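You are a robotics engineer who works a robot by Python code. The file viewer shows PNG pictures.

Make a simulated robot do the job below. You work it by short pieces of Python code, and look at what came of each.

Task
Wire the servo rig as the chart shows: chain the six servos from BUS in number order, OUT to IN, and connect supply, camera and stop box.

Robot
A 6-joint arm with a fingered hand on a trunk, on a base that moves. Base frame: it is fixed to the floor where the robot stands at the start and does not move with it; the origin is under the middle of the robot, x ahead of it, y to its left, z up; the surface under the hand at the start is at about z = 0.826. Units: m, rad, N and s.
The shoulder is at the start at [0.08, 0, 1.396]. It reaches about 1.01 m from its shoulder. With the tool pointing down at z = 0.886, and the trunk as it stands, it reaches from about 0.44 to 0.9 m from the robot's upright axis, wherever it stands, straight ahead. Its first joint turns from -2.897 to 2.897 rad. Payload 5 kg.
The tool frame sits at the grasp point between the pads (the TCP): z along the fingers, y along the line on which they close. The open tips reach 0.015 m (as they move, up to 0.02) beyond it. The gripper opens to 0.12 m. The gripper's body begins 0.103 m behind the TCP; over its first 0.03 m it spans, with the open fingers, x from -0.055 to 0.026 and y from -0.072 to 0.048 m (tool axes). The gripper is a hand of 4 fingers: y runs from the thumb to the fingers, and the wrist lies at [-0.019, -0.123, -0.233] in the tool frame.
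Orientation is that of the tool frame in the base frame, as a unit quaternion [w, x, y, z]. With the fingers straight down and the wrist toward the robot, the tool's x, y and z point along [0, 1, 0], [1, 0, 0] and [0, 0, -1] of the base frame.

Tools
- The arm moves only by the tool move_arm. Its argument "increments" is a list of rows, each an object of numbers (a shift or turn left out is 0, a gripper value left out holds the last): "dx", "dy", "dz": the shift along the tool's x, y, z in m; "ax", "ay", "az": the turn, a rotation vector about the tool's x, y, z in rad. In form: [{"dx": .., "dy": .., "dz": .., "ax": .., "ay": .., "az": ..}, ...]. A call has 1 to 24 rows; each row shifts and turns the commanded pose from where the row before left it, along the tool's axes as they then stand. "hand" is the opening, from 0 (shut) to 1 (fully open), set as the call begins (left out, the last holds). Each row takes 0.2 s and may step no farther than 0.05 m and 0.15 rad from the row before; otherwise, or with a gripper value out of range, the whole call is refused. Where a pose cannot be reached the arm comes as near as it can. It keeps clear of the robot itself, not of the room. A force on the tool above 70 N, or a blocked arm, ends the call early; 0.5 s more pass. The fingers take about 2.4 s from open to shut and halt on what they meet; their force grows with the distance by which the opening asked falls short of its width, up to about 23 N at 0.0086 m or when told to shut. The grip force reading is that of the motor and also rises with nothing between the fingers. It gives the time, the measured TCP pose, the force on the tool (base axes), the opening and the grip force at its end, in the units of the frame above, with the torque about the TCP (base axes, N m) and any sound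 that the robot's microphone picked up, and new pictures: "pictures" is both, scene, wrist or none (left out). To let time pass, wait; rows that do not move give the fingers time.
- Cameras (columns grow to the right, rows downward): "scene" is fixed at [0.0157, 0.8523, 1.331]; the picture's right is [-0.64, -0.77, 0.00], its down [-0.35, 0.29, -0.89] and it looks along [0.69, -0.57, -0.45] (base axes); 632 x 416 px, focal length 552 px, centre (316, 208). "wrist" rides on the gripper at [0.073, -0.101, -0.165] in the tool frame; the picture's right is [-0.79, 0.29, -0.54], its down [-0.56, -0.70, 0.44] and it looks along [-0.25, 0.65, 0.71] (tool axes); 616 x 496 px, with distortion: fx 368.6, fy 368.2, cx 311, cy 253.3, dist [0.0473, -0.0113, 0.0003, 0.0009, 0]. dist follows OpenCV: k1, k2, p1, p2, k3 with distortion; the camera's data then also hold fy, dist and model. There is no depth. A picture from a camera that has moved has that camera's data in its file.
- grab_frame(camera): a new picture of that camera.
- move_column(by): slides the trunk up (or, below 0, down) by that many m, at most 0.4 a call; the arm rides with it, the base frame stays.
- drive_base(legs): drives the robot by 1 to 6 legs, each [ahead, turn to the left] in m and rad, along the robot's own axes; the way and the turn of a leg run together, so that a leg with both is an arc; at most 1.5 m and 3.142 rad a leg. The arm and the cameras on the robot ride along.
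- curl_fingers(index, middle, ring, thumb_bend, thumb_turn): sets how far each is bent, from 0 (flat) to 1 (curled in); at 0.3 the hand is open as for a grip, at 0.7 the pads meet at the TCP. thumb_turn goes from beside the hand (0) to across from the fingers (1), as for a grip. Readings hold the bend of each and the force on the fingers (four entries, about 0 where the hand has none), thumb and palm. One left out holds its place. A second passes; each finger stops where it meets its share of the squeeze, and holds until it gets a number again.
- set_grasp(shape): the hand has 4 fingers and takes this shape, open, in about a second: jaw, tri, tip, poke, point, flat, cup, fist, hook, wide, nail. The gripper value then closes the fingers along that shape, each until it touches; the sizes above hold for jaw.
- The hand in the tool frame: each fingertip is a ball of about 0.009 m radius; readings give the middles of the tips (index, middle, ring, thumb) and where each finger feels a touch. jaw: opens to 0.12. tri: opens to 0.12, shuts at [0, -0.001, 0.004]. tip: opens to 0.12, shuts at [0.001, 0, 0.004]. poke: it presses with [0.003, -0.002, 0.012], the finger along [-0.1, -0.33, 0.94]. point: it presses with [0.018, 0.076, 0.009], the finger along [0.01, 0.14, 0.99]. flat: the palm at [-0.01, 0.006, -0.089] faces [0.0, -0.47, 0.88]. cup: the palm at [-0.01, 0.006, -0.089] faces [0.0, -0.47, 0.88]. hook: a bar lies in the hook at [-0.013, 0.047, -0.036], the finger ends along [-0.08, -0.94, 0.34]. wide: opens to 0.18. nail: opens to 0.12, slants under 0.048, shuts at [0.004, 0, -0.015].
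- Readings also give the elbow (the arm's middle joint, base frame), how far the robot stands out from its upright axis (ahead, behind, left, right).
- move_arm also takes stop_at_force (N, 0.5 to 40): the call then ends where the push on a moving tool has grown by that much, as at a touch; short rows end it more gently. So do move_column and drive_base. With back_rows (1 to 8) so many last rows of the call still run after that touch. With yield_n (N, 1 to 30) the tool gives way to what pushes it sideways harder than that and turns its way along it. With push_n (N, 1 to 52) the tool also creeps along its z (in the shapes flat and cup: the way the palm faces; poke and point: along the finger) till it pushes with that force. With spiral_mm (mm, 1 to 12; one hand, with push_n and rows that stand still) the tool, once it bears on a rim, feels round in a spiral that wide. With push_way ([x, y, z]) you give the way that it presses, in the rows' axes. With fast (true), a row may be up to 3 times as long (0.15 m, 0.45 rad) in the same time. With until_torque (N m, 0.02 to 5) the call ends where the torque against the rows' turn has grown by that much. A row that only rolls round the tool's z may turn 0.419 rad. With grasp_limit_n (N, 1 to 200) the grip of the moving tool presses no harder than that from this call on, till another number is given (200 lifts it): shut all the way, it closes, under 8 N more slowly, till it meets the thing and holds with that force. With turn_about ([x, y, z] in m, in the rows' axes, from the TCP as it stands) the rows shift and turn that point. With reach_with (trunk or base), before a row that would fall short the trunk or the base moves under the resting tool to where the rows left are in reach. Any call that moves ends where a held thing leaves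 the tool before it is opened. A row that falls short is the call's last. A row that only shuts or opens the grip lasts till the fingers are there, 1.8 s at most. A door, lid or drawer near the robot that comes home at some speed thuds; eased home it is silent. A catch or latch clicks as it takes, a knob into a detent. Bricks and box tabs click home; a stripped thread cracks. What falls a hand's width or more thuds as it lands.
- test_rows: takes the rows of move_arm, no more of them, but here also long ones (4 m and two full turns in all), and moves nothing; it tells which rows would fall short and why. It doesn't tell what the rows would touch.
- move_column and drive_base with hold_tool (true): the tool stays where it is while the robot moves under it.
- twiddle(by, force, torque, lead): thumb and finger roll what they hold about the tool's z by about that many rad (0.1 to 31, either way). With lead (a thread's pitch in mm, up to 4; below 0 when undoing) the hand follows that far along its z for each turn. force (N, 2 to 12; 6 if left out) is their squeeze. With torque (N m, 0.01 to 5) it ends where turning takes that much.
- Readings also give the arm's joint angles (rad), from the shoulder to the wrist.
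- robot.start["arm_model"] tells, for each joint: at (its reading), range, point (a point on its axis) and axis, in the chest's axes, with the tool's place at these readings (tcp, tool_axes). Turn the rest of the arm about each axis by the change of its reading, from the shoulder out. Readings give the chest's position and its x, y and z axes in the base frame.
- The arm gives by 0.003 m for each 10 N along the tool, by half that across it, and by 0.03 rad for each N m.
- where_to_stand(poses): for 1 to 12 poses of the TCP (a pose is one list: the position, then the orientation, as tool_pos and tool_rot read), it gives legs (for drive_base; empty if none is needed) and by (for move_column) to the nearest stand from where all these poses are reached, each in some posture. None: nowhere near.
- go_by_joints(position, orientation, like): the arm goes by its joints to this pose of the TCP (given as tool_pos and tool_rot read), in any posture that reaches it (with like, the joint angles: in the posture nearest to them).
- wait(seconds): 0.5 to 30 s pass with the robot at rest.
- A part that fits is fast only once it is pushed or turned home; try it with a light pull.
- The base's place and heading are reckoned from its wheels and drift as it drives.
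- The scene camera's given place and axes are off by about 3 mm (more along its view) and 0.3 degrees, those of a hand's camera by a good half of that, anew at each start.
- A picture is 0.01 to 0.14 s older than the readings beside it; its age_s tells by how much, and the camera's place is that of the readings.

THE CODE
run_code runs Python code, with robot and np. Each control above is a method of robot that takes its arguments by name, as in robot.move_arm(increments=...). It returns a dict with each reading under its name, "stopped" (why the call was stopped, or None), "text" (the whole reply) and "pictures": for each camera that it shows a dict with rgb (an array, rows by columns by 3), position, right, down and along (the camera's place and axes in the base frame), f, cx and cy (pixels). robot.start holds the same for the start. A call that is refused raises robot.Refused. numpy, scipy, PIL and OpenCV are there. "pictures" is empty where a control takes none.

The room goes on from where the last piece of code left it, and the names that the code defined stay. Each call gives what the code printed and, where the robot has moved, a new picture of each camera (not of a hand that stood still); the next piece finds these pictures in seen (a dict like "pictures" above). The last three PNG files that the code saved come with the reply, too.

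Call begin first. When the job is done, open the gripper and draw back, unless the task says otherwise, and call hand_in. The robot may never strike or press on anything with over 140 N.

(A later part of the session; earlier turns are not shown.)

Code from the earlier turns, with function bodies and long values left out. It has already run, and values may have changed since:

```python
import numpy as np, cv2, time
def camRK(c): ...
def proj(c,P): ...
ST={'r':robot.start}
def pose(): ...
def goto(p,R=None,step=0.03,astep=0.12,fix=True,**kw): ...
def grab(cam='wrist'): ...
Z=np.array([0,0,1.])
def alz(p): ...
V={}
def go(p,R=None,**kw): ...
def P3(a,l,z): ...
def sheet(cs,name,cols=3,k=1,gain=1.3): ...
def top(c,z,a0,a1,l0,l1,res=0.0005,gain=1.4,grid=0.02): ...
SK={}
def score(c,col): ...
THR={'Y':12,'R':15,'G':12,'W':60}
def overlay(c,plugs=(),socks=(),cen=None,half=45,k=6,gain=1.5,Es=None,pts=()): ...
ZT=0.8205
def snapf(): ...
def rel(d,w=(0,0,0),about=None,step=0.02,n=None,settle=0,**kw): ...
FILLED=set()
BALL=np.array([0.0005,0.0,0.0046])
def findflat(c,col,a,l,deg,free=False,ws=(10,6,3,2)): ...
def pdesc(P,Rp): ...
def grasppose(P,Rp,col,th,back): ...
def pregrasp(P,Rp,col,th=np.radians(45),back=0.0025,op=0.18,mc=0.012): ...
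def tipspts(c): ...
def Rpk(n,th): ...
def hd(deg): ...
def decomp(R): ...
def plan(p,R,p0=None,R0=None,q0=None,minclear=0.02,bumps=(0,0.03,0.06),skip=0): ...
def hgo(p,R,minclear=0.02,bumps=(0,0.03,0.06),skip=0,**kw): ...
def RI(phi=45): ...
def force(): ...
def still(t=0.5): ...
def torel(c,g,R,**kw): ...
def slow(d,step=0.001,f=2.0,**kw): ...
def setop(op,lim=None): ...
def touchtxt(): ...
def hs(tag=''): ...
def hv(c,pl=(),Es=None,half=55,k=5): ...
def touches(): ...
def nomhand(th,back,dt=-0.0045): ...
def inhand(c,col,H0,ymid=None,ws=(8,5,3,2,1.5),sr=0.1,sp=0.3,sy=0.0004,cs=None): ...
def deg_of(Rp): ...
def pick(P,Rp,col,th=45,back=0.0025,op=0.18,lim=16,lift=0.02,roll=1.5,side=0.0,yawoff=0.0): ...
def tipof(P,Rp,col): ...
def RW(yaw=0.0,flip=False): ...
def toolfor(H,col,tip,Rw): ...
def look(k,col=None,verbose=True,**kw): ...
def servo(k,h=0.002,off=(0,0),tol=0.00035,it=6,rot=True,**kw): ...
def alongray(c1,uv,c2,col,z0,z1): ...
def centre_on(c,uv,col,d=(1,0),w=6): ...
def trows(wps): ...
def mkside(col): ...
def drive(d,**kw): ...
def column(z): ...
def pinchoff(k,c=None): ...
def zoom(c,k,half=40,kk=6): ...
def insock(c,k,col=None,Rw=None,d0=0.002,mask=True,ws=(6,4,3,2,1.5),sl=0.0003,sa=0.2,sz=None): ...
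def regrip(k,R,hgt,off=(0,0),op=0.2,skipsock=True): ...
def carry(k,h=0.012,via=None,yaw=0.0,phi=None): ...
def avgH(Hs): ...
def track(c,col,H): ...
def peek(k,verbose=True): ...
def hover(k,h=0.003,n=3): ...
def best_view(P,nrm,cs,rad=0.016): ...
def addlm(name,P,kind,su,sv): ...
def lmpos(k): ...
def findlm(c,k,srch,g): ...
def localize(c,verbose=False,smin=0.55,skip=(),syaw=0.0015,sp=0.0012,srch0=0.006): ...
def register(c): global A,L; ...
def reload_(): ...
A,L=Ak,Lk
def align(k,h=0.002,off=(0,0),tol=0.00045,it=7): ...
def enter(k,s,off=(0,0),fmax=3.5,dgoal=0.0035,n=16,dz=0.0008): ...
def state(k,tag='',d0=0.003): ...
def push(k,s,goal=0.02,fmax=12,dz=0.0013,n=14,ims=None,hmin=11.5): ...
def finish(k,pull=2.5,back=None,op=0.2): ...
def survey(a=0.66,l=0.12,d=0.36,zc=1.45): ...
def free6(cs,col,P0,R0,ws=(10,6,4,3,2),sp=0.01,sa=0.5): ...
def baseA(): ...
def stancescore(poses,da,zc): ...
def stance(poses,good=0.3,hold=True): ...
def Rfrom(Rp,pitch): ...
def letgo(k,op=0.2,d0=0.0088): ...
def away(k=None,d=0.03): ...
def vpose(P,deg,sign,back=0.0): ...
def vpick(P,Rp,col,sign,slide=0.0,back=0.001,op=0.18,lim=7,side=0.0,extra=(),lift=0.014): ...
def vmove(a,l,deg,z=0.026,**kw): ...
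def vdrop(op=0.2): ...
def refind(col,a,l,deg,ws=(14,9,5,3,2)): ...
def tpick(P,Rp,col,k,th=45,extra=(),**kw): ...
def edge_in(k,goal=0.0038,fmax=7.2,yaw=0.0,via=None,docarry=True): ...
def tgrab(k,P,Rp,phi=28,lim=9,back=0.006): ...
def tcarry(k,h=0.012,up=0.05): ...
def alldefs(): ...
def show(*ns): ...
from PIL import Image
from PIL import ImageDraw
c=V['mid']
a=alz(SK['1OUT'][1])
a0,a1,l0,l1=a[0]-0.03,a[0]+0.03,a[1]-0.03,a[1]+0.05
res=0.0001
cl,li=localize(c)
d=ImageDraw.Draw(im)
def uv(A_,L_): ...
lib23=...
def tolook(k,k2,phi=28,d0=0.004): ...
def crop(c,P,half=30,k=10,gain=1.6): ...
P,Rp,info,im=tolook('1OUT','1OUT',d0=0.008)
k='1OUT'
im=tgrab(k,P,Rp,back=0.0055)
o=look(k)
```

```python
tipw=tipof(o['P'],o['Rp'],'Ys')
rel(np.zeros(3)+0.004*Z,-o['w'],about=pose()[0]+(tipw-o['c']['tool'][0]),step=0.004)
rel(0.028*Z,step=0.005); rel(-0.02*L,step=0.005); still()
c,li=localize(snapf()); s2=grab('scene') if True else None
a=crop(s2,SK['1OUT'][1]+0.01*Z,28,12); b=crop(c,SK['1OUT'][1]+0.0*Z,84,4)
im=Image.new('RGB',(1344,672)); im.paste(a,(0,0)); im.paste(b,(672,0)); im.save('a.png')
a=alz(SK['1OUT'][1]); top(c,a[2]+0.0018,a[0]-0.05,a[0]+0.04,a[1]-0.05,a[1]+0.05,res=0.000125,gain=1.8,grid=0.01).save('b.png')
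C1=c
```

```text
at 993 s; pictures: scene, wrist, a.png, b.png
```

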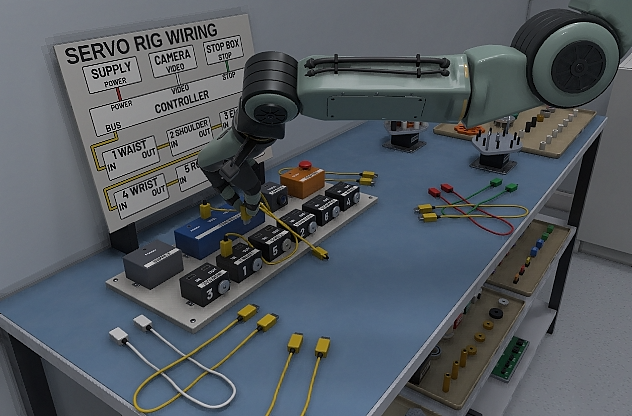

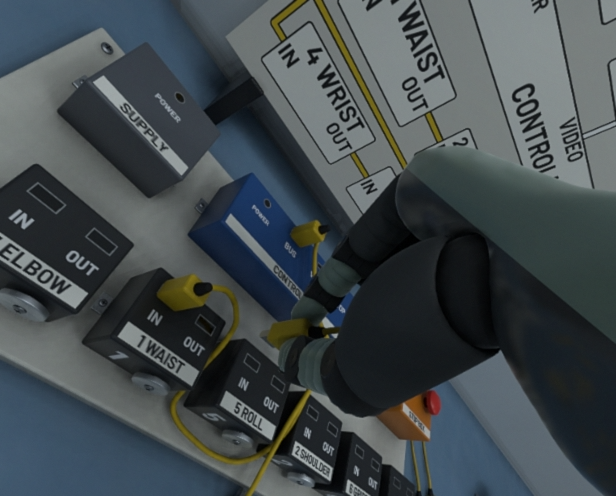

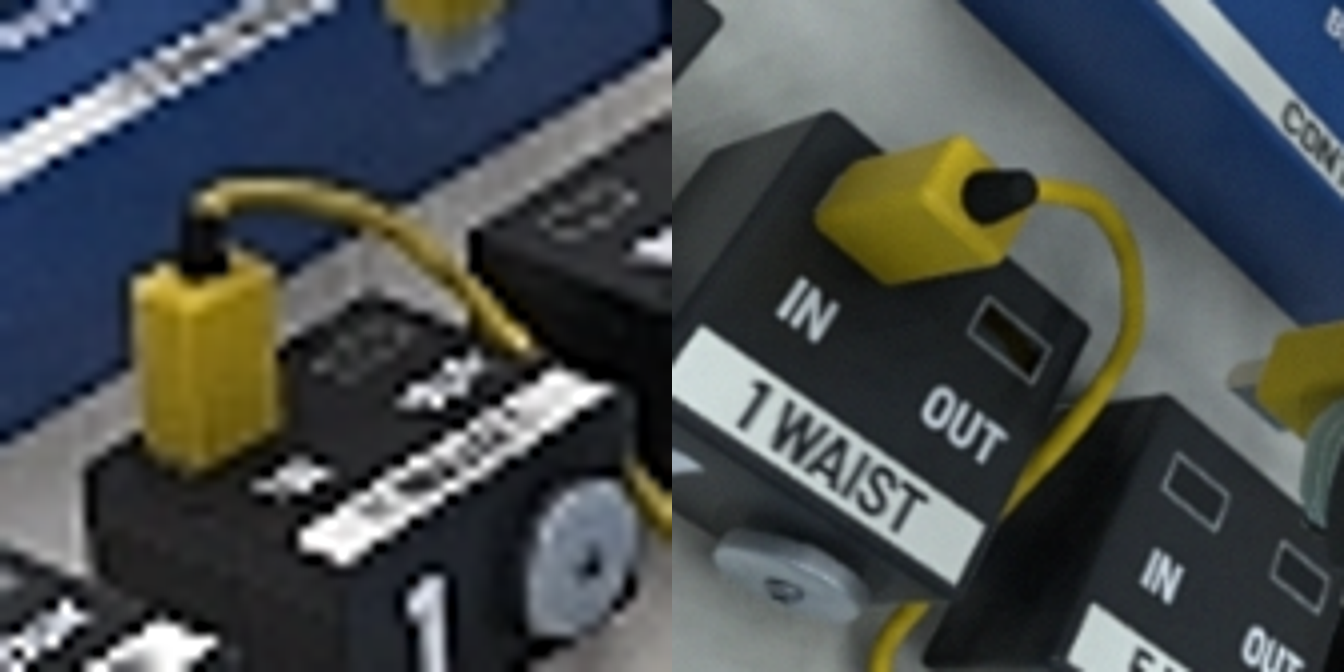

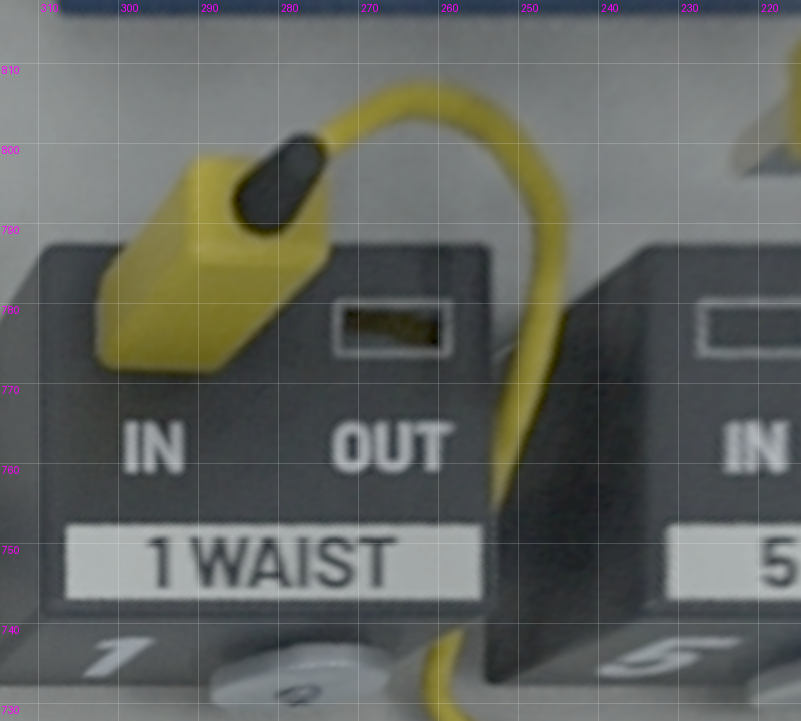

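```python
def tipto(k,e,step=0.004,it=2,**kw):
    for i in range(it):
        s=peek(k); d=np.array(e)-s['e']
        if np.linalg.norm(d)<0.0008: break
        rel(P3(*d),step=step,settle=1,**kw)
    s=peek(k); print('tip',(s['e']*1000).round(1),'F',alz(s['F']).round(1),ST['heard']); return s
ST['heard']=[]
o=look(k); ST['H']=o['H']
ims=[]
for e,it in (((-0.012,-0.002,0.030),1),((-0.012,-0.002,0.004),2),((-0.006,-0.001,0.002),2),((0.006,-0.004,0.002),1),((0.016,-0.008,0.002),1),((0.024,-0.011,0.0),1)):
    s=tipto(k,e,it=it,stop_at_force=2.5); ims.append(crop(s['c'],SK[k][1],70,3,2.0))
    if np.linalg.norm(s['F'])>2.2: break
sheet(ims,'a.png')
```

```text
1OUT tip-socket (A,L,Z) [ -1.08 -20.25  34.66] tilt [-0.2 -0.7  1.4] | socks 32 sd [0.06 0.05 0.08] | in hand: centre [ 2.8 -1.  10.6] pitch 69.0 w [-0.048 -0.999  0.016] pinch at(n,w,t) [-6.7  0.   0.7] n=39 med 0.07 inl 0.97
tip [-12.   -1.5  30.3] F [-0.   0.4  0.2] []
tip [-11.7  -2.5   3.7] F [ 0.   0.1 -0.2] []
tip [-6.7 -0.8  2.1] F [-0.2  0.1 -0. ] []
tip [ 6.7 -3.7  2.4] F [ 0.2 -0.2  0.4] []
tip [15.8 -8.8  1.8] F [0.1 0.2 0.5] []
tip [ 24.  -11.2  -0.1] F [0.4 0.2 0.1] []
at 1009 s; pictures: scene, wrist, a.png
```

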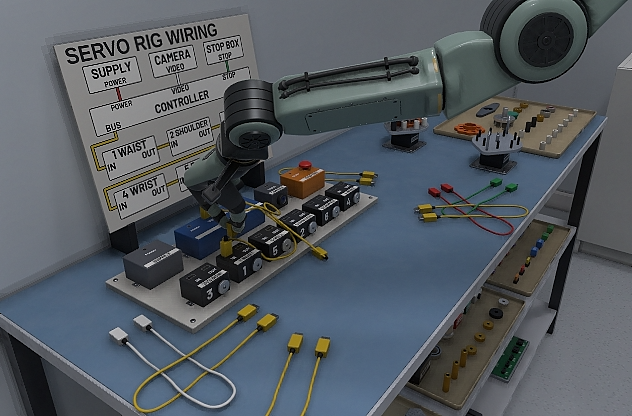

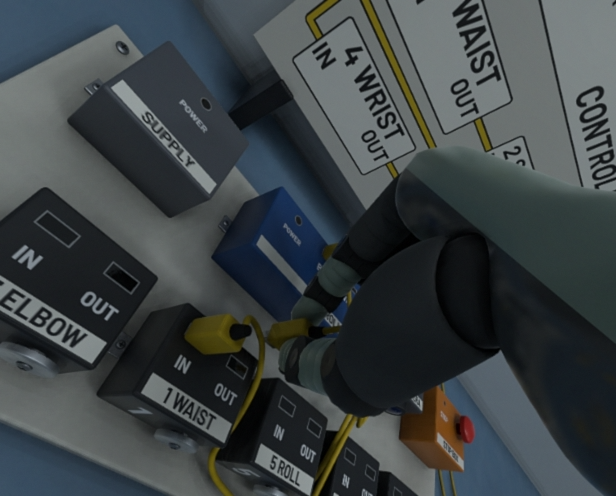

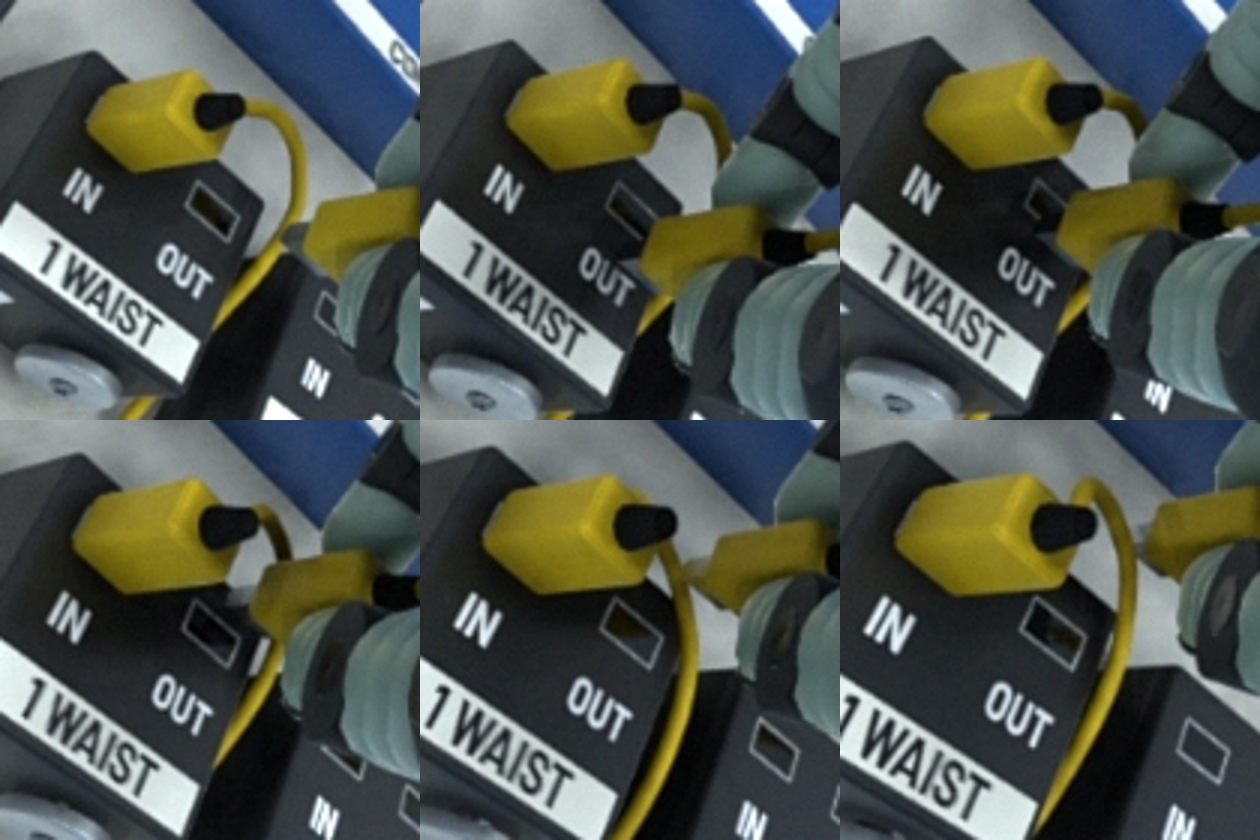

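```python
C2=s['c']
rel(0.036*Z,step=0.006); rel(-0.025*A-0.012*L,step=0.006); still()
c,li=localize(snapf()); s2=grab('scene'); C3=c
a=crop(s2,SK['1OUT'][1]+0.01*Z,28,12); b=crop(c,SK['1OUT'][1]+0.0*Z,84,4)
im=Image.new('RGB',(1344,672)); im.paste(a,(0,0)); im.paste(b,(672,0)); im.save('a.png')
show('score','ray','tri')
```

```text
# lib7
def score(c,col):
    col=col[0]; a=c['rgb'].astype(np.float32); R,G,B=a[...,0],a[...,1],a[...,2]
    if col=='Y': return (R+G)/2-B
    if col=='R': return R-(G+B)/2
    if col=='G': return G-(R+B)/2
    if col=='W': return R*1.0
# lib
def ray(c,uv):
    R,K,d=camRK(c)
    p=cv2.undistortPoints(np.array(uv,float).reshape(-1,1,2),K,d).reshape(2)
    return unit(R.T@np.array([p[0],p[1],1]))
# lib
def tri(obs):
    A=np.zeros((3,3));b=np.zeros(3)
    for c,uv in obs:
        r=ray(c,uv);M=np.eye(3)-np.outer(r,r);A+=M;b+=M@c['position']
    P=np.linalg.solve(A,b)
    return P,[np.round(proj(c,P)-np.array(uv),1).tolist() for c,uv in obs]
at 1012 s; pictures: scene, wrist, a.png
```

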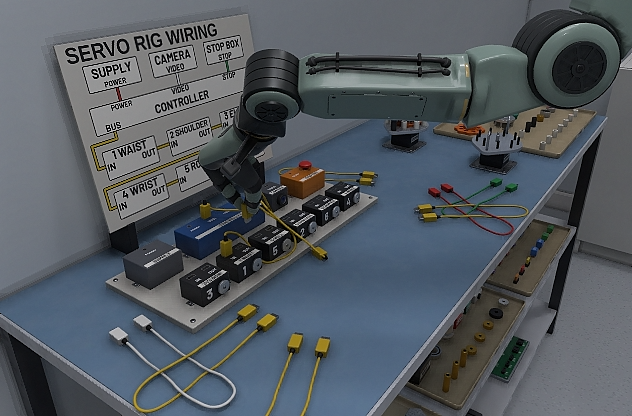

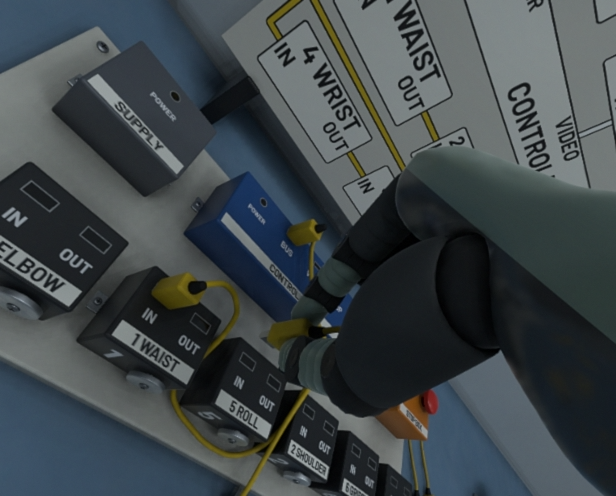

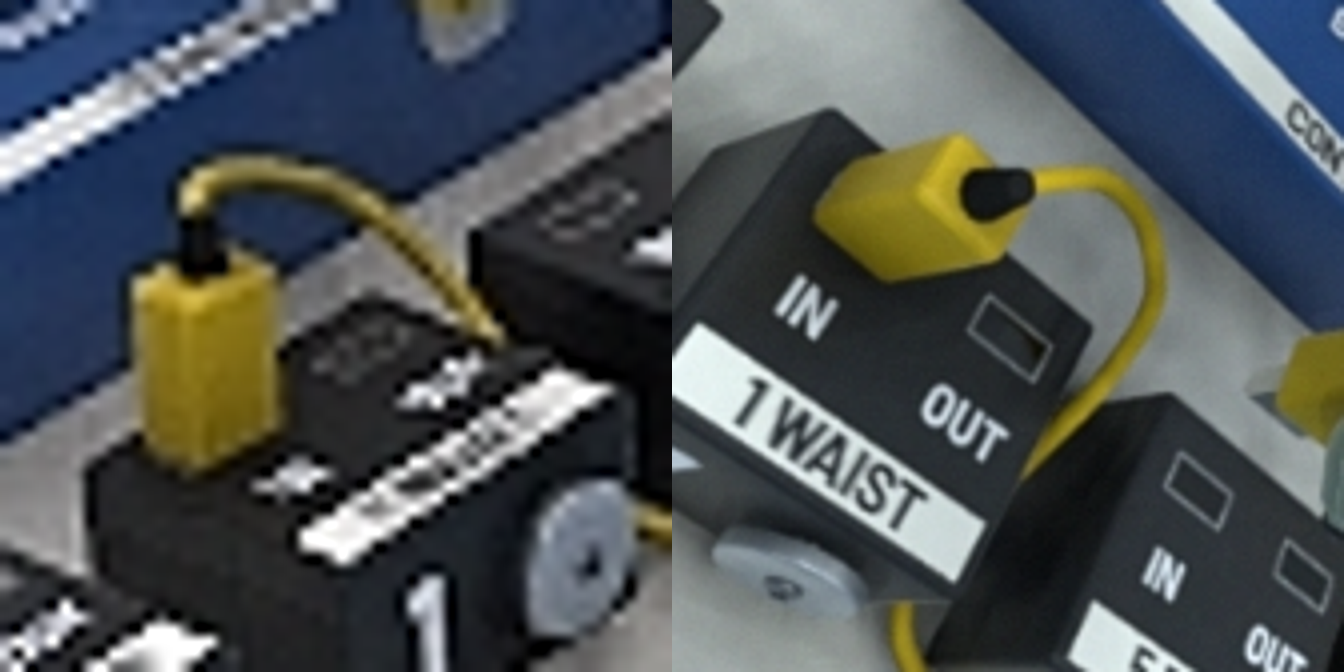

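```python
rel(0.035*A-0.02*L+0.005*Z,step=0.008); still(); C4,li=localize(snapf())
from scipy import ndimage as ndi
def projN(c,P):
    R,K,d=camRK(c); X=(np.asarray(P,float)-c['position'])@R.T
    uv,_=cv2.projectPoints(X.reshape(-1,1,3),np.zeros(3),np.zeros(3),K,d); return uv.reshape(-1,2)
def carve(cs,col,box,res=0.001,thr=None):
    g=np.stack(np.meshgrid(*[np.arange(lo,hi,res) for lo,hi in box],indexing='ij'),-1).reshape(-1,3)
    P=g[:,:1]*A+g[:,1:2]*L+g[:,2:]*Z; v=np.full(len(P),1e9)
    for c in cs:
        uv=projN(c,P); sc=score(c,col); m=ndi.distance_transform_edt(sc>(thr or THR[col]))
        v=np.minimum(v,ndi.map_coordinates(m,[uv[:,1],uv[:,0]],order=1,cval=0))
    return g,v
print(THR)
a=alz(SK[k][1]); g,v=carve([C3,C4],'Y',[(a[0]-0.03,a[0]+0.035),(a[1]-0.03,a[1]+0.022),(a[2]-0.005,a[2]+0.05)],thr=25)
m=v>1.9; G=(g[m]-a)*1000
for l in range(20,-24,-3):
    q=G[np.abs(G[:,1]-l)<1]
    if len(q): print(l,q.mean(0).round(1),q.min(0).round(0),q.max(0).round(0))
crop(C4,SK[k][1],84,4).save('a.png')
```

```text
{'Y': 12, 'R': 15, 'G': 12, 'W': 60}
20 [ 3.4 19.5 11.4] [-2. 19. -5.] [12. 20. 38.]
17 [ 7.1 16.5 10.5] [ 1. 16. -5.] [16. 17. 37.]
14 [11.4 13.5  9.7] [ 4. 13. -5.] [19. 14. 34.]
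11 [16.5 10.6 13.7] [ 8. 10. -5.] [22. 11. 32.]
8 [18.8  7.6 17.6] [12.  7. -2.] [25.  8. 31.]
5 [16.7  4.5 22.6] [12.  4. -5.] [27.  5. 30.]
2 [11.2  1.5 24.4] [-16.   1.  18.] [20.  2. 32.]
-1 [ 5.3 -1.  24. ] [-16.  -1.  17.] [20. -1. 30.]
-4 [ 3.3 -3.5 22.3] [-15.  -4.  14.] [21. -3. 28.]
-7 [ 2.6 -6.6 19. ] [-14.  -7.  12.] [21. -6. 23.]
-10 [ 1.5 -9.5 14.7] [-14. -10.   8.] [19. -9. 19.]
-13 [  1.7 -12.5   9.6] [-13. -13.   2.] [ 19. -12.  14.]
-16 [  2.3 -16.5   2.8] [-11. -17.  -4.] [ 18. -16.   8.]
-19 [  4.8 -19.4  -1.2] [ -5. -20.  -5.] [ 18. -19.   3.]
-22 [ 10.9 -22.3  -4.3] [  3. -23.  -5.] [ 17. -22.  -3.]
at 1014 s; pictures: scene, wrist, a.png
```

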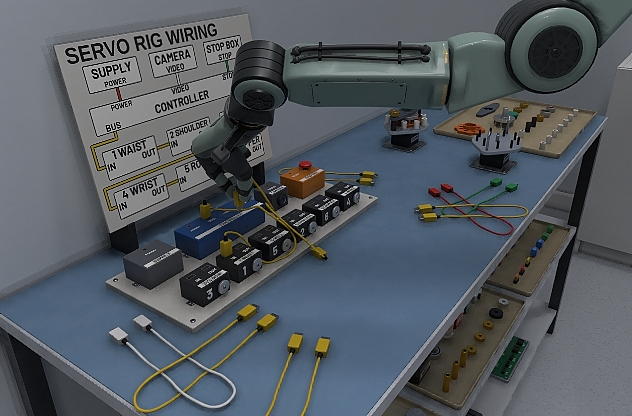

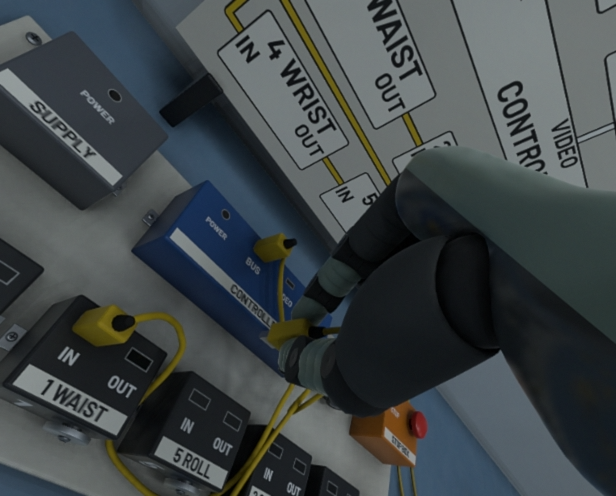

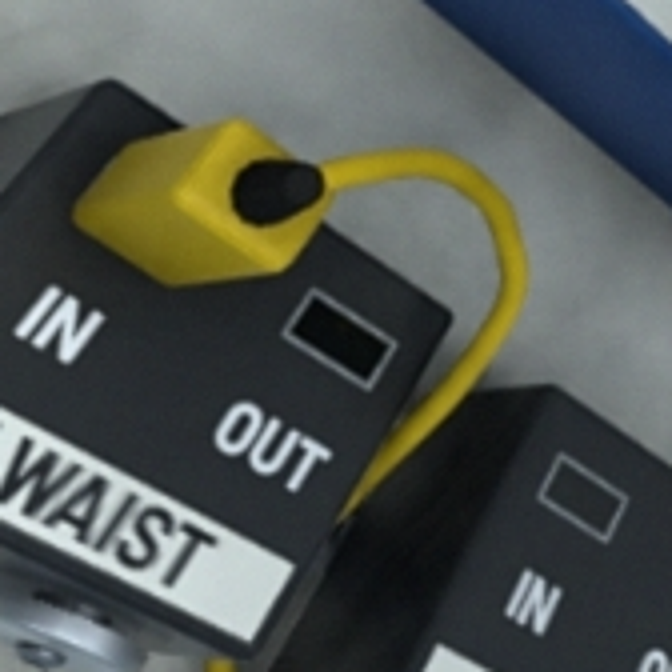

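```python
s2=grab('scene'); print(s2.keys())
def yfit(c,Ps,col='Y',rng=4):
    sc=score(c,col); best=None
    uv=projN(c,Ps)
    for du in np.arange(-rng,rng+.1,0.25):
        for dv in np.arange(-rng,rng+.1,0.25):
            v=ndi.map_coordinates(np.minimum(sc,60),[uv[:,1]+dv,uv[:,0]+du],order=1).mean()
            if best is None or v>best[0]: best=(v,du,dv)
    return best
Ps=np.array([SK['1IN'][1]+P3(x,y,z) for x in np.linspace(-.0059,.0059,3) for y in np.linspace(-.0077,.0077,4) for z in np.linspace(0,.025,6)])
b=yfit(s2,Ps); print(b); S2=dict(s2); S2['cx']=s2['cx']+b[1]; S2['cy']=s2['cy']+b[2]
a=alz(SK[k][1]); box=[(a[0]-0.03,a[0]+0.035),(a[1]-0.03,a[1]+0.022),(a[2]-0.005,a[2]+0.05)]
g,v=carve([C3,C4],'Y',box,thr=25,res=0.0007); m=v>1.9; g=g[m]; P=g[:,:1]*A+g[:,1:2]*L+g[:,2:]*Z
uv=projN(S2,P); w=ndi.map_coordinates(score(S2,'Y'),[uv[:,1],uv[:,0]],order=1); G=(g-a)*1000
for l in range(20,-24,-3):
    mm=(np.abs(G[:,1]-l)<0.8)&(w>30); q=G[mm]
    if len(q): print(l,q.mean(0).round(1),q.min(0).round(0),q.max(0).round(0))
```

```text
dict_keys(['position', 'right', 'down', 'along', 'f', 'cx', 'cy', 'age_s', 'rgb'])
(np.float32(42.813255), np.float64(0.75), np.float64(-4.0))
20 [ 1.6 20.1 10.4] [-3. 20. -5.] [17. 20. 36.]
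17 [ 5.3 16.9  8.1] [ 0. 16. -5.] [16. 18. 35.]
14 [ 9.5 13.8  5.5] [ 4. 13. -5.] [18. 14. 34.]
11 [14.2 11.   6.4] [ 7. 11. -5.] [21. 11. 32.]
8 [20.1  8.2 12.5] [12.  8. -1.] [25.  9. 31.]
5 [15.6  5.1 23.3] [12.  4. -5.] [27.  6. 30.]
2 [12.8  1.8 26.7] [11.  2. 25.] [15.  2. 29.]
-1 [12.2 -0.9 25.1] [10. -1. 24.] [14. -1. 27.]
-4 [10.8 -4.1 23.3] [ 9. -5. 22.] [13. -3. 25.]
-7 [ 1.1 -7.3 19.2] [-14.  -8.  13.] [13. -7. 22.]
-10 [ -2.2 -10.1  13.5] [-13. -10.   8.] [ 10. -10.  18.]
-13 [ -2.8 -12.8   8.2] [-11. -13.   3.] [ 10. -12.  14.]
-16 [ -2.2 -15.9   3.5] [ -8. -17.  -0.] [  5. -15.   8.]
-19 [ -0.4 -18.9  -0.6] [ -2. -19.  -1.] [  1. -19.   1.]
at 1014 s; pictures: none, as the robot has not moved
```

```python
ims=[]
rel(-0.045*A+0.028*L,step=0.008); 
for e,it in (((-0.012,0.001,0.025),1),((-0.011,0.001,0.004),1),((-0.002,0.0005,0.004),1)):
    s=tipto(k,e,it=it,stop_at_force=2.5)
o=hover(k,h=0.0025,n=2); s=align(k,off=(0,-0.0003)); s=enter(k,s,off=(0,-0.0003)); ims=[o['im']]+s['ims'][-2:]
if s['st']=='in':
    s=state(k,d0=-s['e'][2]); print(*ST['log']); ims.append(s['im'])
ims.append(crop(s['c'],SK[k][1],60,4,2.0))
sheet(ims,'a.png')
```

```text
tip [-11.5  -0.7  24.4] F [-0.2  0.  -0.1] []
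tip [-12.1   2.2   4.3] F [-0.1 -0.3 -0. ] []
tip [-1.6  0.3  3.9] F [ 0.1 -0.2 -0.1] []
1OUT tip-socket (A,L,Z) [-0.33  0.09  2.28] tilt [-0.1  0.6 -0.2] | socks 26 sd [0.05 0.03 0.07] | in hand: centre [ 2.7 -1.1 10.8] pitch 70.0 w [-0.037 -0.999 -0.009] pinch at(n,w,t) [-6.9  0.   0.7] n=45 med 0.24 inl 1.00
enter: in steps 11 tip [-0.2 -0.2 -3.6] F [ 1.  -0.8  4.3]
  pinch [-0.4  1.  24.8] on plug [-5.9 -0.2  0.5] F [ 1.3 -0.8  3.8] ff 8.7 depth 3.0 lean -1 1 yaw 3 n=43
at 1042 s; pictures: scene, wrist, a.png
```

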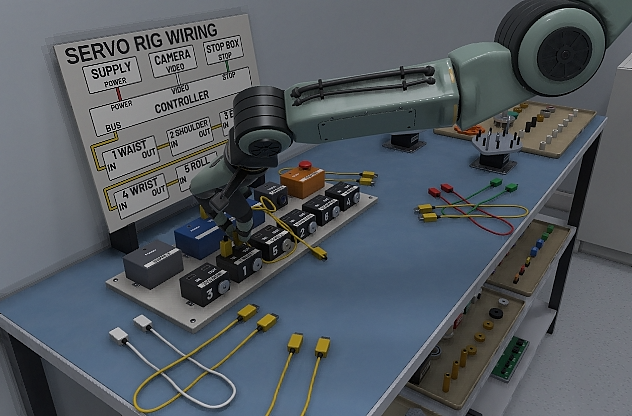

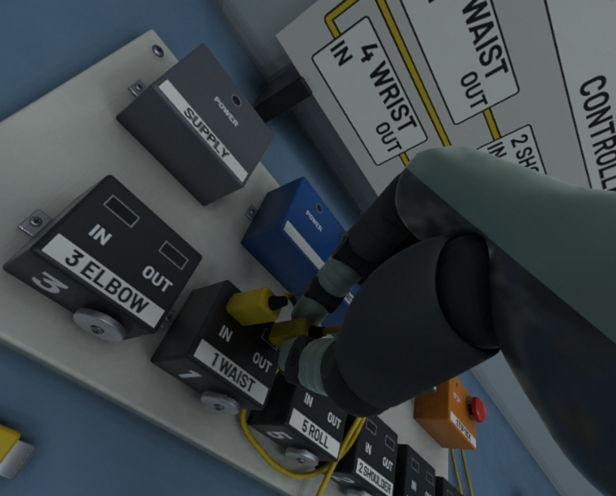

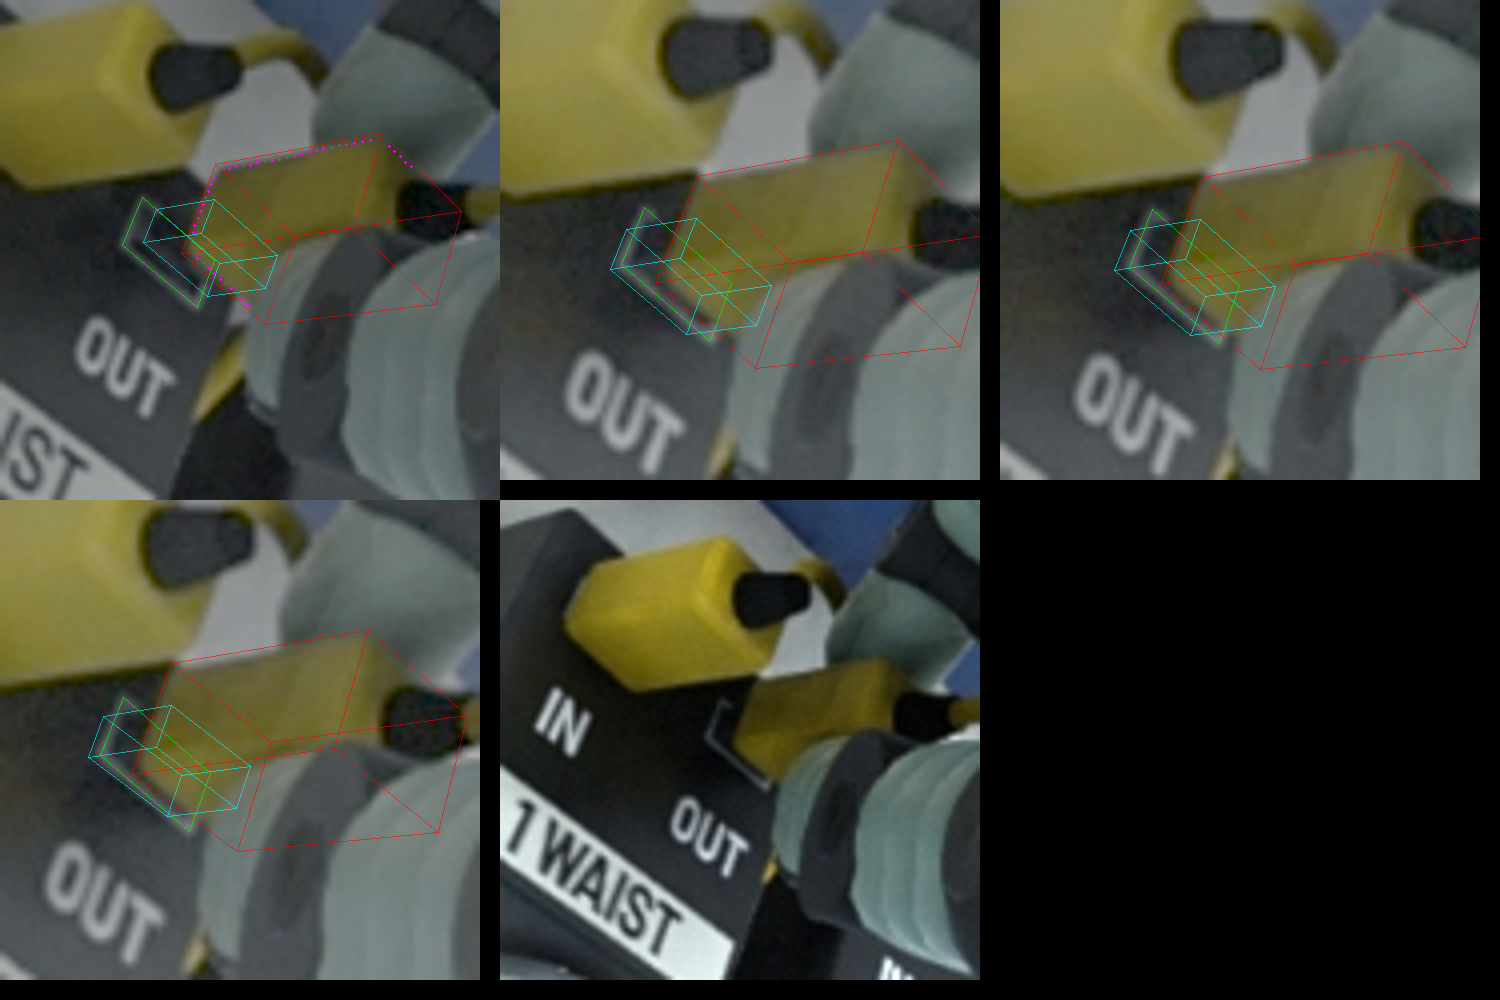

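```python
setop(0,12); s=state(k,d0=0.003); s=push(k,s,n=12,dz=0.0012,fmax=13); ims=s['ims'][-2:]
if s['snap']:
    im,info=letgo(k,op=0.17); ims.append(im)
    away(k); still(); c,li=localize(snapf(),skip=(k,)); P,Rp,info=insock(c,k,d0=0.0088,sa=0.1); print(info['txt']); ims.append(overlay(c,[(P,Rp,'Ys')],[k],half=60,k=4,gain=2))
    ims.append(crop(grab('scene'),SK[k][1]+0.01*Z,24,10))
sheet(ims,'a.png'); print(ST['heard'])
```

```text
>> heard: snap
snap [(3.1, 5.9), (3.1, 6.1), (3.2, 7.6), (4.3, 9.4), (4.8, 9.5), (5.0, 10.7), (7.6, 9.0), (8.4, 8.7), (9.0, 9.3)]   pinch [ 0.3 -0.3 17.5] on plug [-4.5 -0.4 -0.1] F [0.8 1.  9.3] ff 12.8 depth 9.0 lean -1 1 yaw 3 n=40
released: depth 9.0 off [-0.1 -0.1] top leans (A,L) -1.2 -0.1 yaw 4.2 sd [1.2 0.7 1.4] n=42 med 0.15 F [-0.3  0.3  0.4]
depth 9.5 off [-0.  -0.1] top leans (A,L) -0.1 -1.3 yaw 4.7 sd [1.  0.5 0.9] n=48 med 0.05
[]
at 1069 s; pictures: scene, wrist, a.png
```

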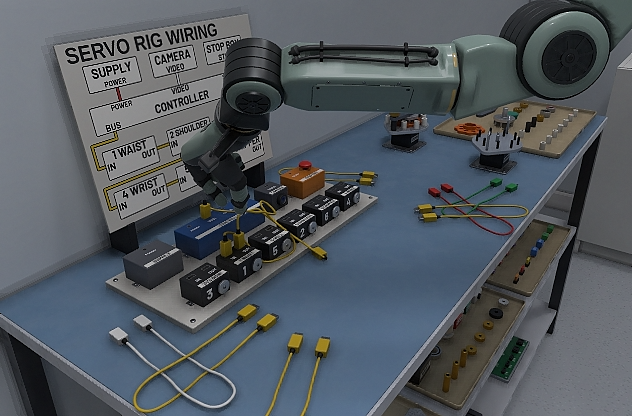

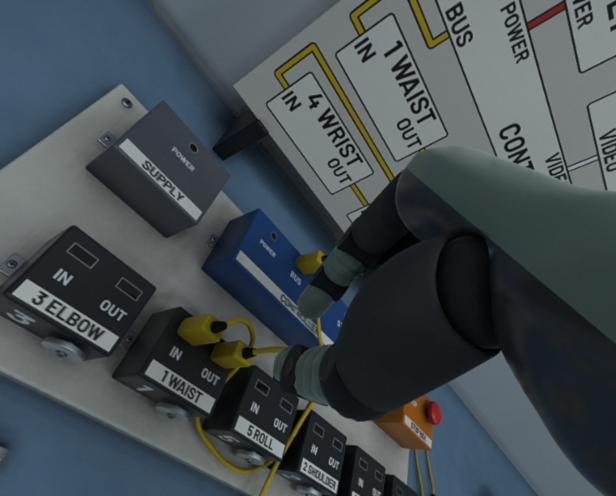

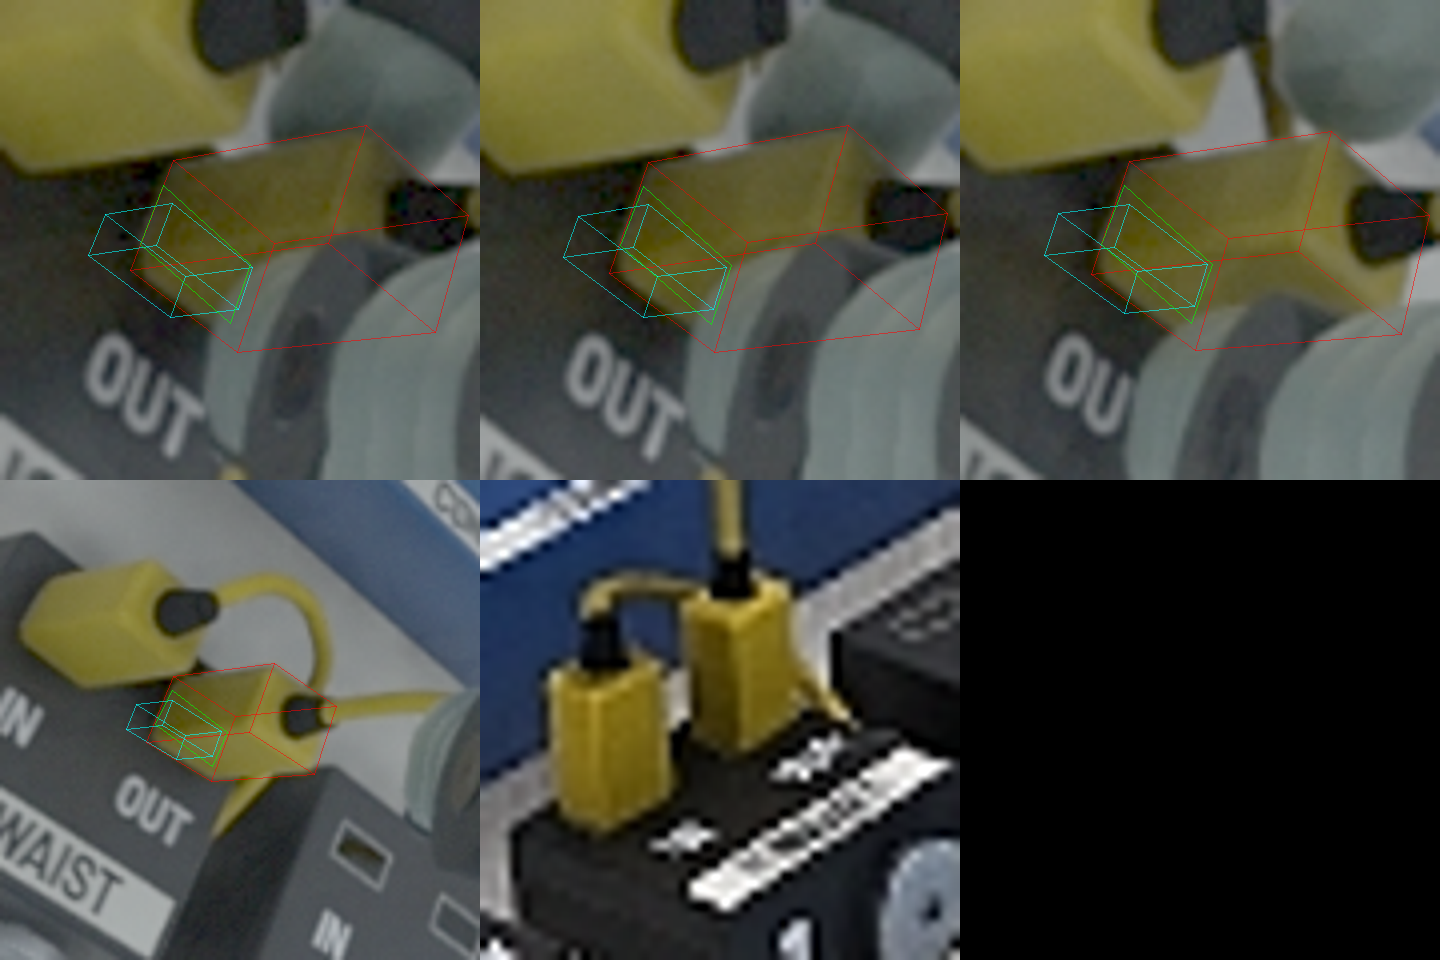

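```python
ST['centred']=False
rel(0.05*Z,step=0.015)
drive(0.0-baseA()) ; 
c=survey(0.68,0.08,0.36)
top(c,ZT+0.006,0.55,0.95,-0.10,0.40,res=0.0005).save('b.png')
```

```text
base [0.0027, -0.0032, 0.273]
chest z 1.4516 [-0.628, 0.559, 0.0, 1.419, -0.635, -1.581, 0.414]
loc [ 0.  -0.4  0.8] rot [-0.2 -0.1  0.6] sd [0.13 0.15 0.22] n 40 med err 0.10 max 0.24
at 1077 s; pictures: scene, wrist, b.png
```

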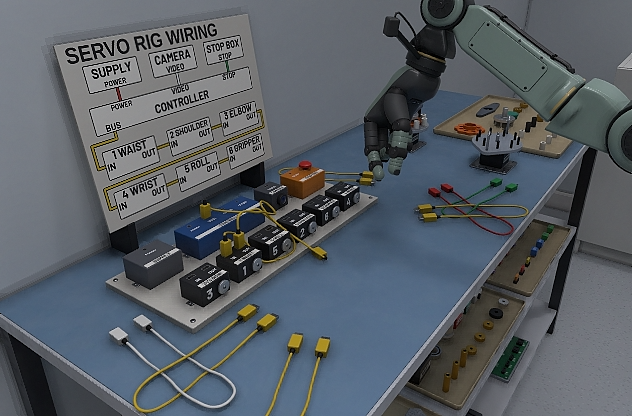

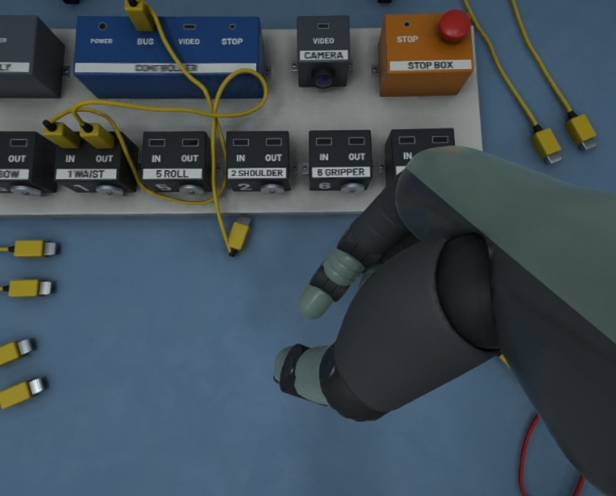

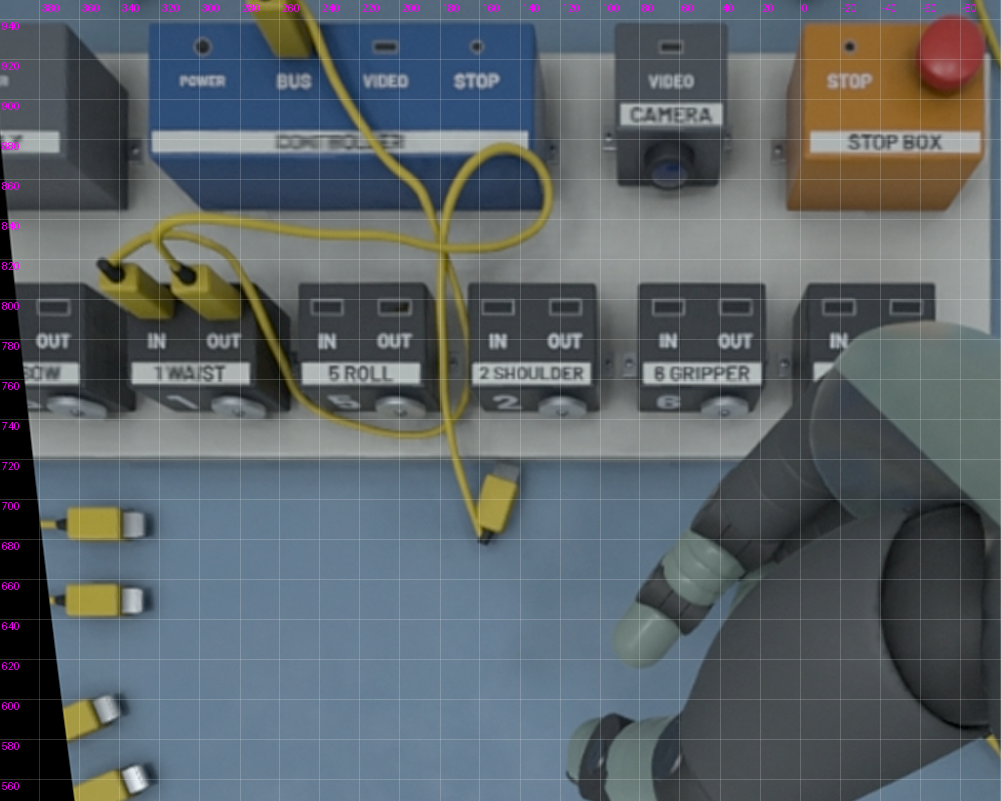

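```python
show('free6','findflat','vpose','grasppose','pregrasp')
c1=V['mid']
p,R=pose(); hgo(P3(0.655,0.105,0.905),Rpk(hd(60),0.1)); still(); c2,li=localize(snapf())
P0=P3(0.697,0.150,ZT+0.006)
sheet([crop(c1,P0,50,5),crop(c2,P0,62,4),crop(grab('scene'),P0,25,10)],'a.png')
```

```text
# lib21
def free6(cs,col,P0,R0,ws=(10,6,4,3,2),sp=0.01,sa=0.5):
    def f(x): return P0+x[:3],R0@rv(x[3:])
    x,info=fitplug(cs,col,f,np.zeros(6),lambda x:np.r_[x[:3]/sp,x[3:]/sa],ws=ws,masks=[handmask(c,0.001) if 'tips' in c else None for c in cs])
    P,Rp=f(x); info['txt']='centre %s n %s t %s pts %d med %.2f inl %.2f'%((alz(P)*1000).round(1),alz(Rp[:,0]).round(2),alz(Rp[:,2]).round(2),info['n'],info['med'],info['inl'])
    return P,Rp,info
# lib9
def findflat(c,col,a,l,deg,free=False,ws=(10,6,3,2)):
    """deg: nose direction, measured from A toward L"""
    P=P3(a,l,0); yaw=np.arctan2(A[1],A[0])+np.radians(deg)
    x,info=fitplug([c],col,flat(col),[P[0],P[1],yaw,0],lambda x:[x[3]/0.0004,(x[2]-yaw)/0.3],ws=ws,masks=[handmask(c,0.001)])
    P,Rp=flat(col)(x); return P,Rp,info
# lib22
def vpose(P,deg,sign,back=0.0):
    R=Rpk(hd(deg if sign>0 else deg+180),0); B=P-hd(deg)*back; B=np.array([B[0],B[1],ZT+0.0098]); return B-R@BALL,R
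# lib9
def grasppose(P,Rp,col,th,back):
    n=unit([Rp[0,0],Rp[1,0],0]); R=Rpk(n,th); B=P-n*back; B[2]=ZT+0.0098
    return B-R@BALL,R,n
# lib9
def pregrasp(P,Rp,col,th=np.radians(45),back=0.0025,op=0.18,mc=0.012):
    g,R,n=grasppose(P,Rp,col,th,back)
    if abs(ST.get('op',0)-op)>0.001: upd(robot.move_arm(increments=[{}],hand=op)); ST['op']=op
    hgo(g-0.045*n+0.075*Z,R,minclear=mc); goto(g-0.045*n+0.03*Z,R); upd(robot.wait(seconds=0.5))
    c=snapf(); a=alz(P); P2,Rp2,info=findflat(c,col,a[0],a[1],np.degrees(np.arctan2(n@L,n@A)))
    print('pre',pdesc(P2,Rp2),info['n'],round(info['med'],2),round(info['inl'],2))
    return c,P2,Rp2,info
at 1079 s; pictures: scene, wrist, a.png
```

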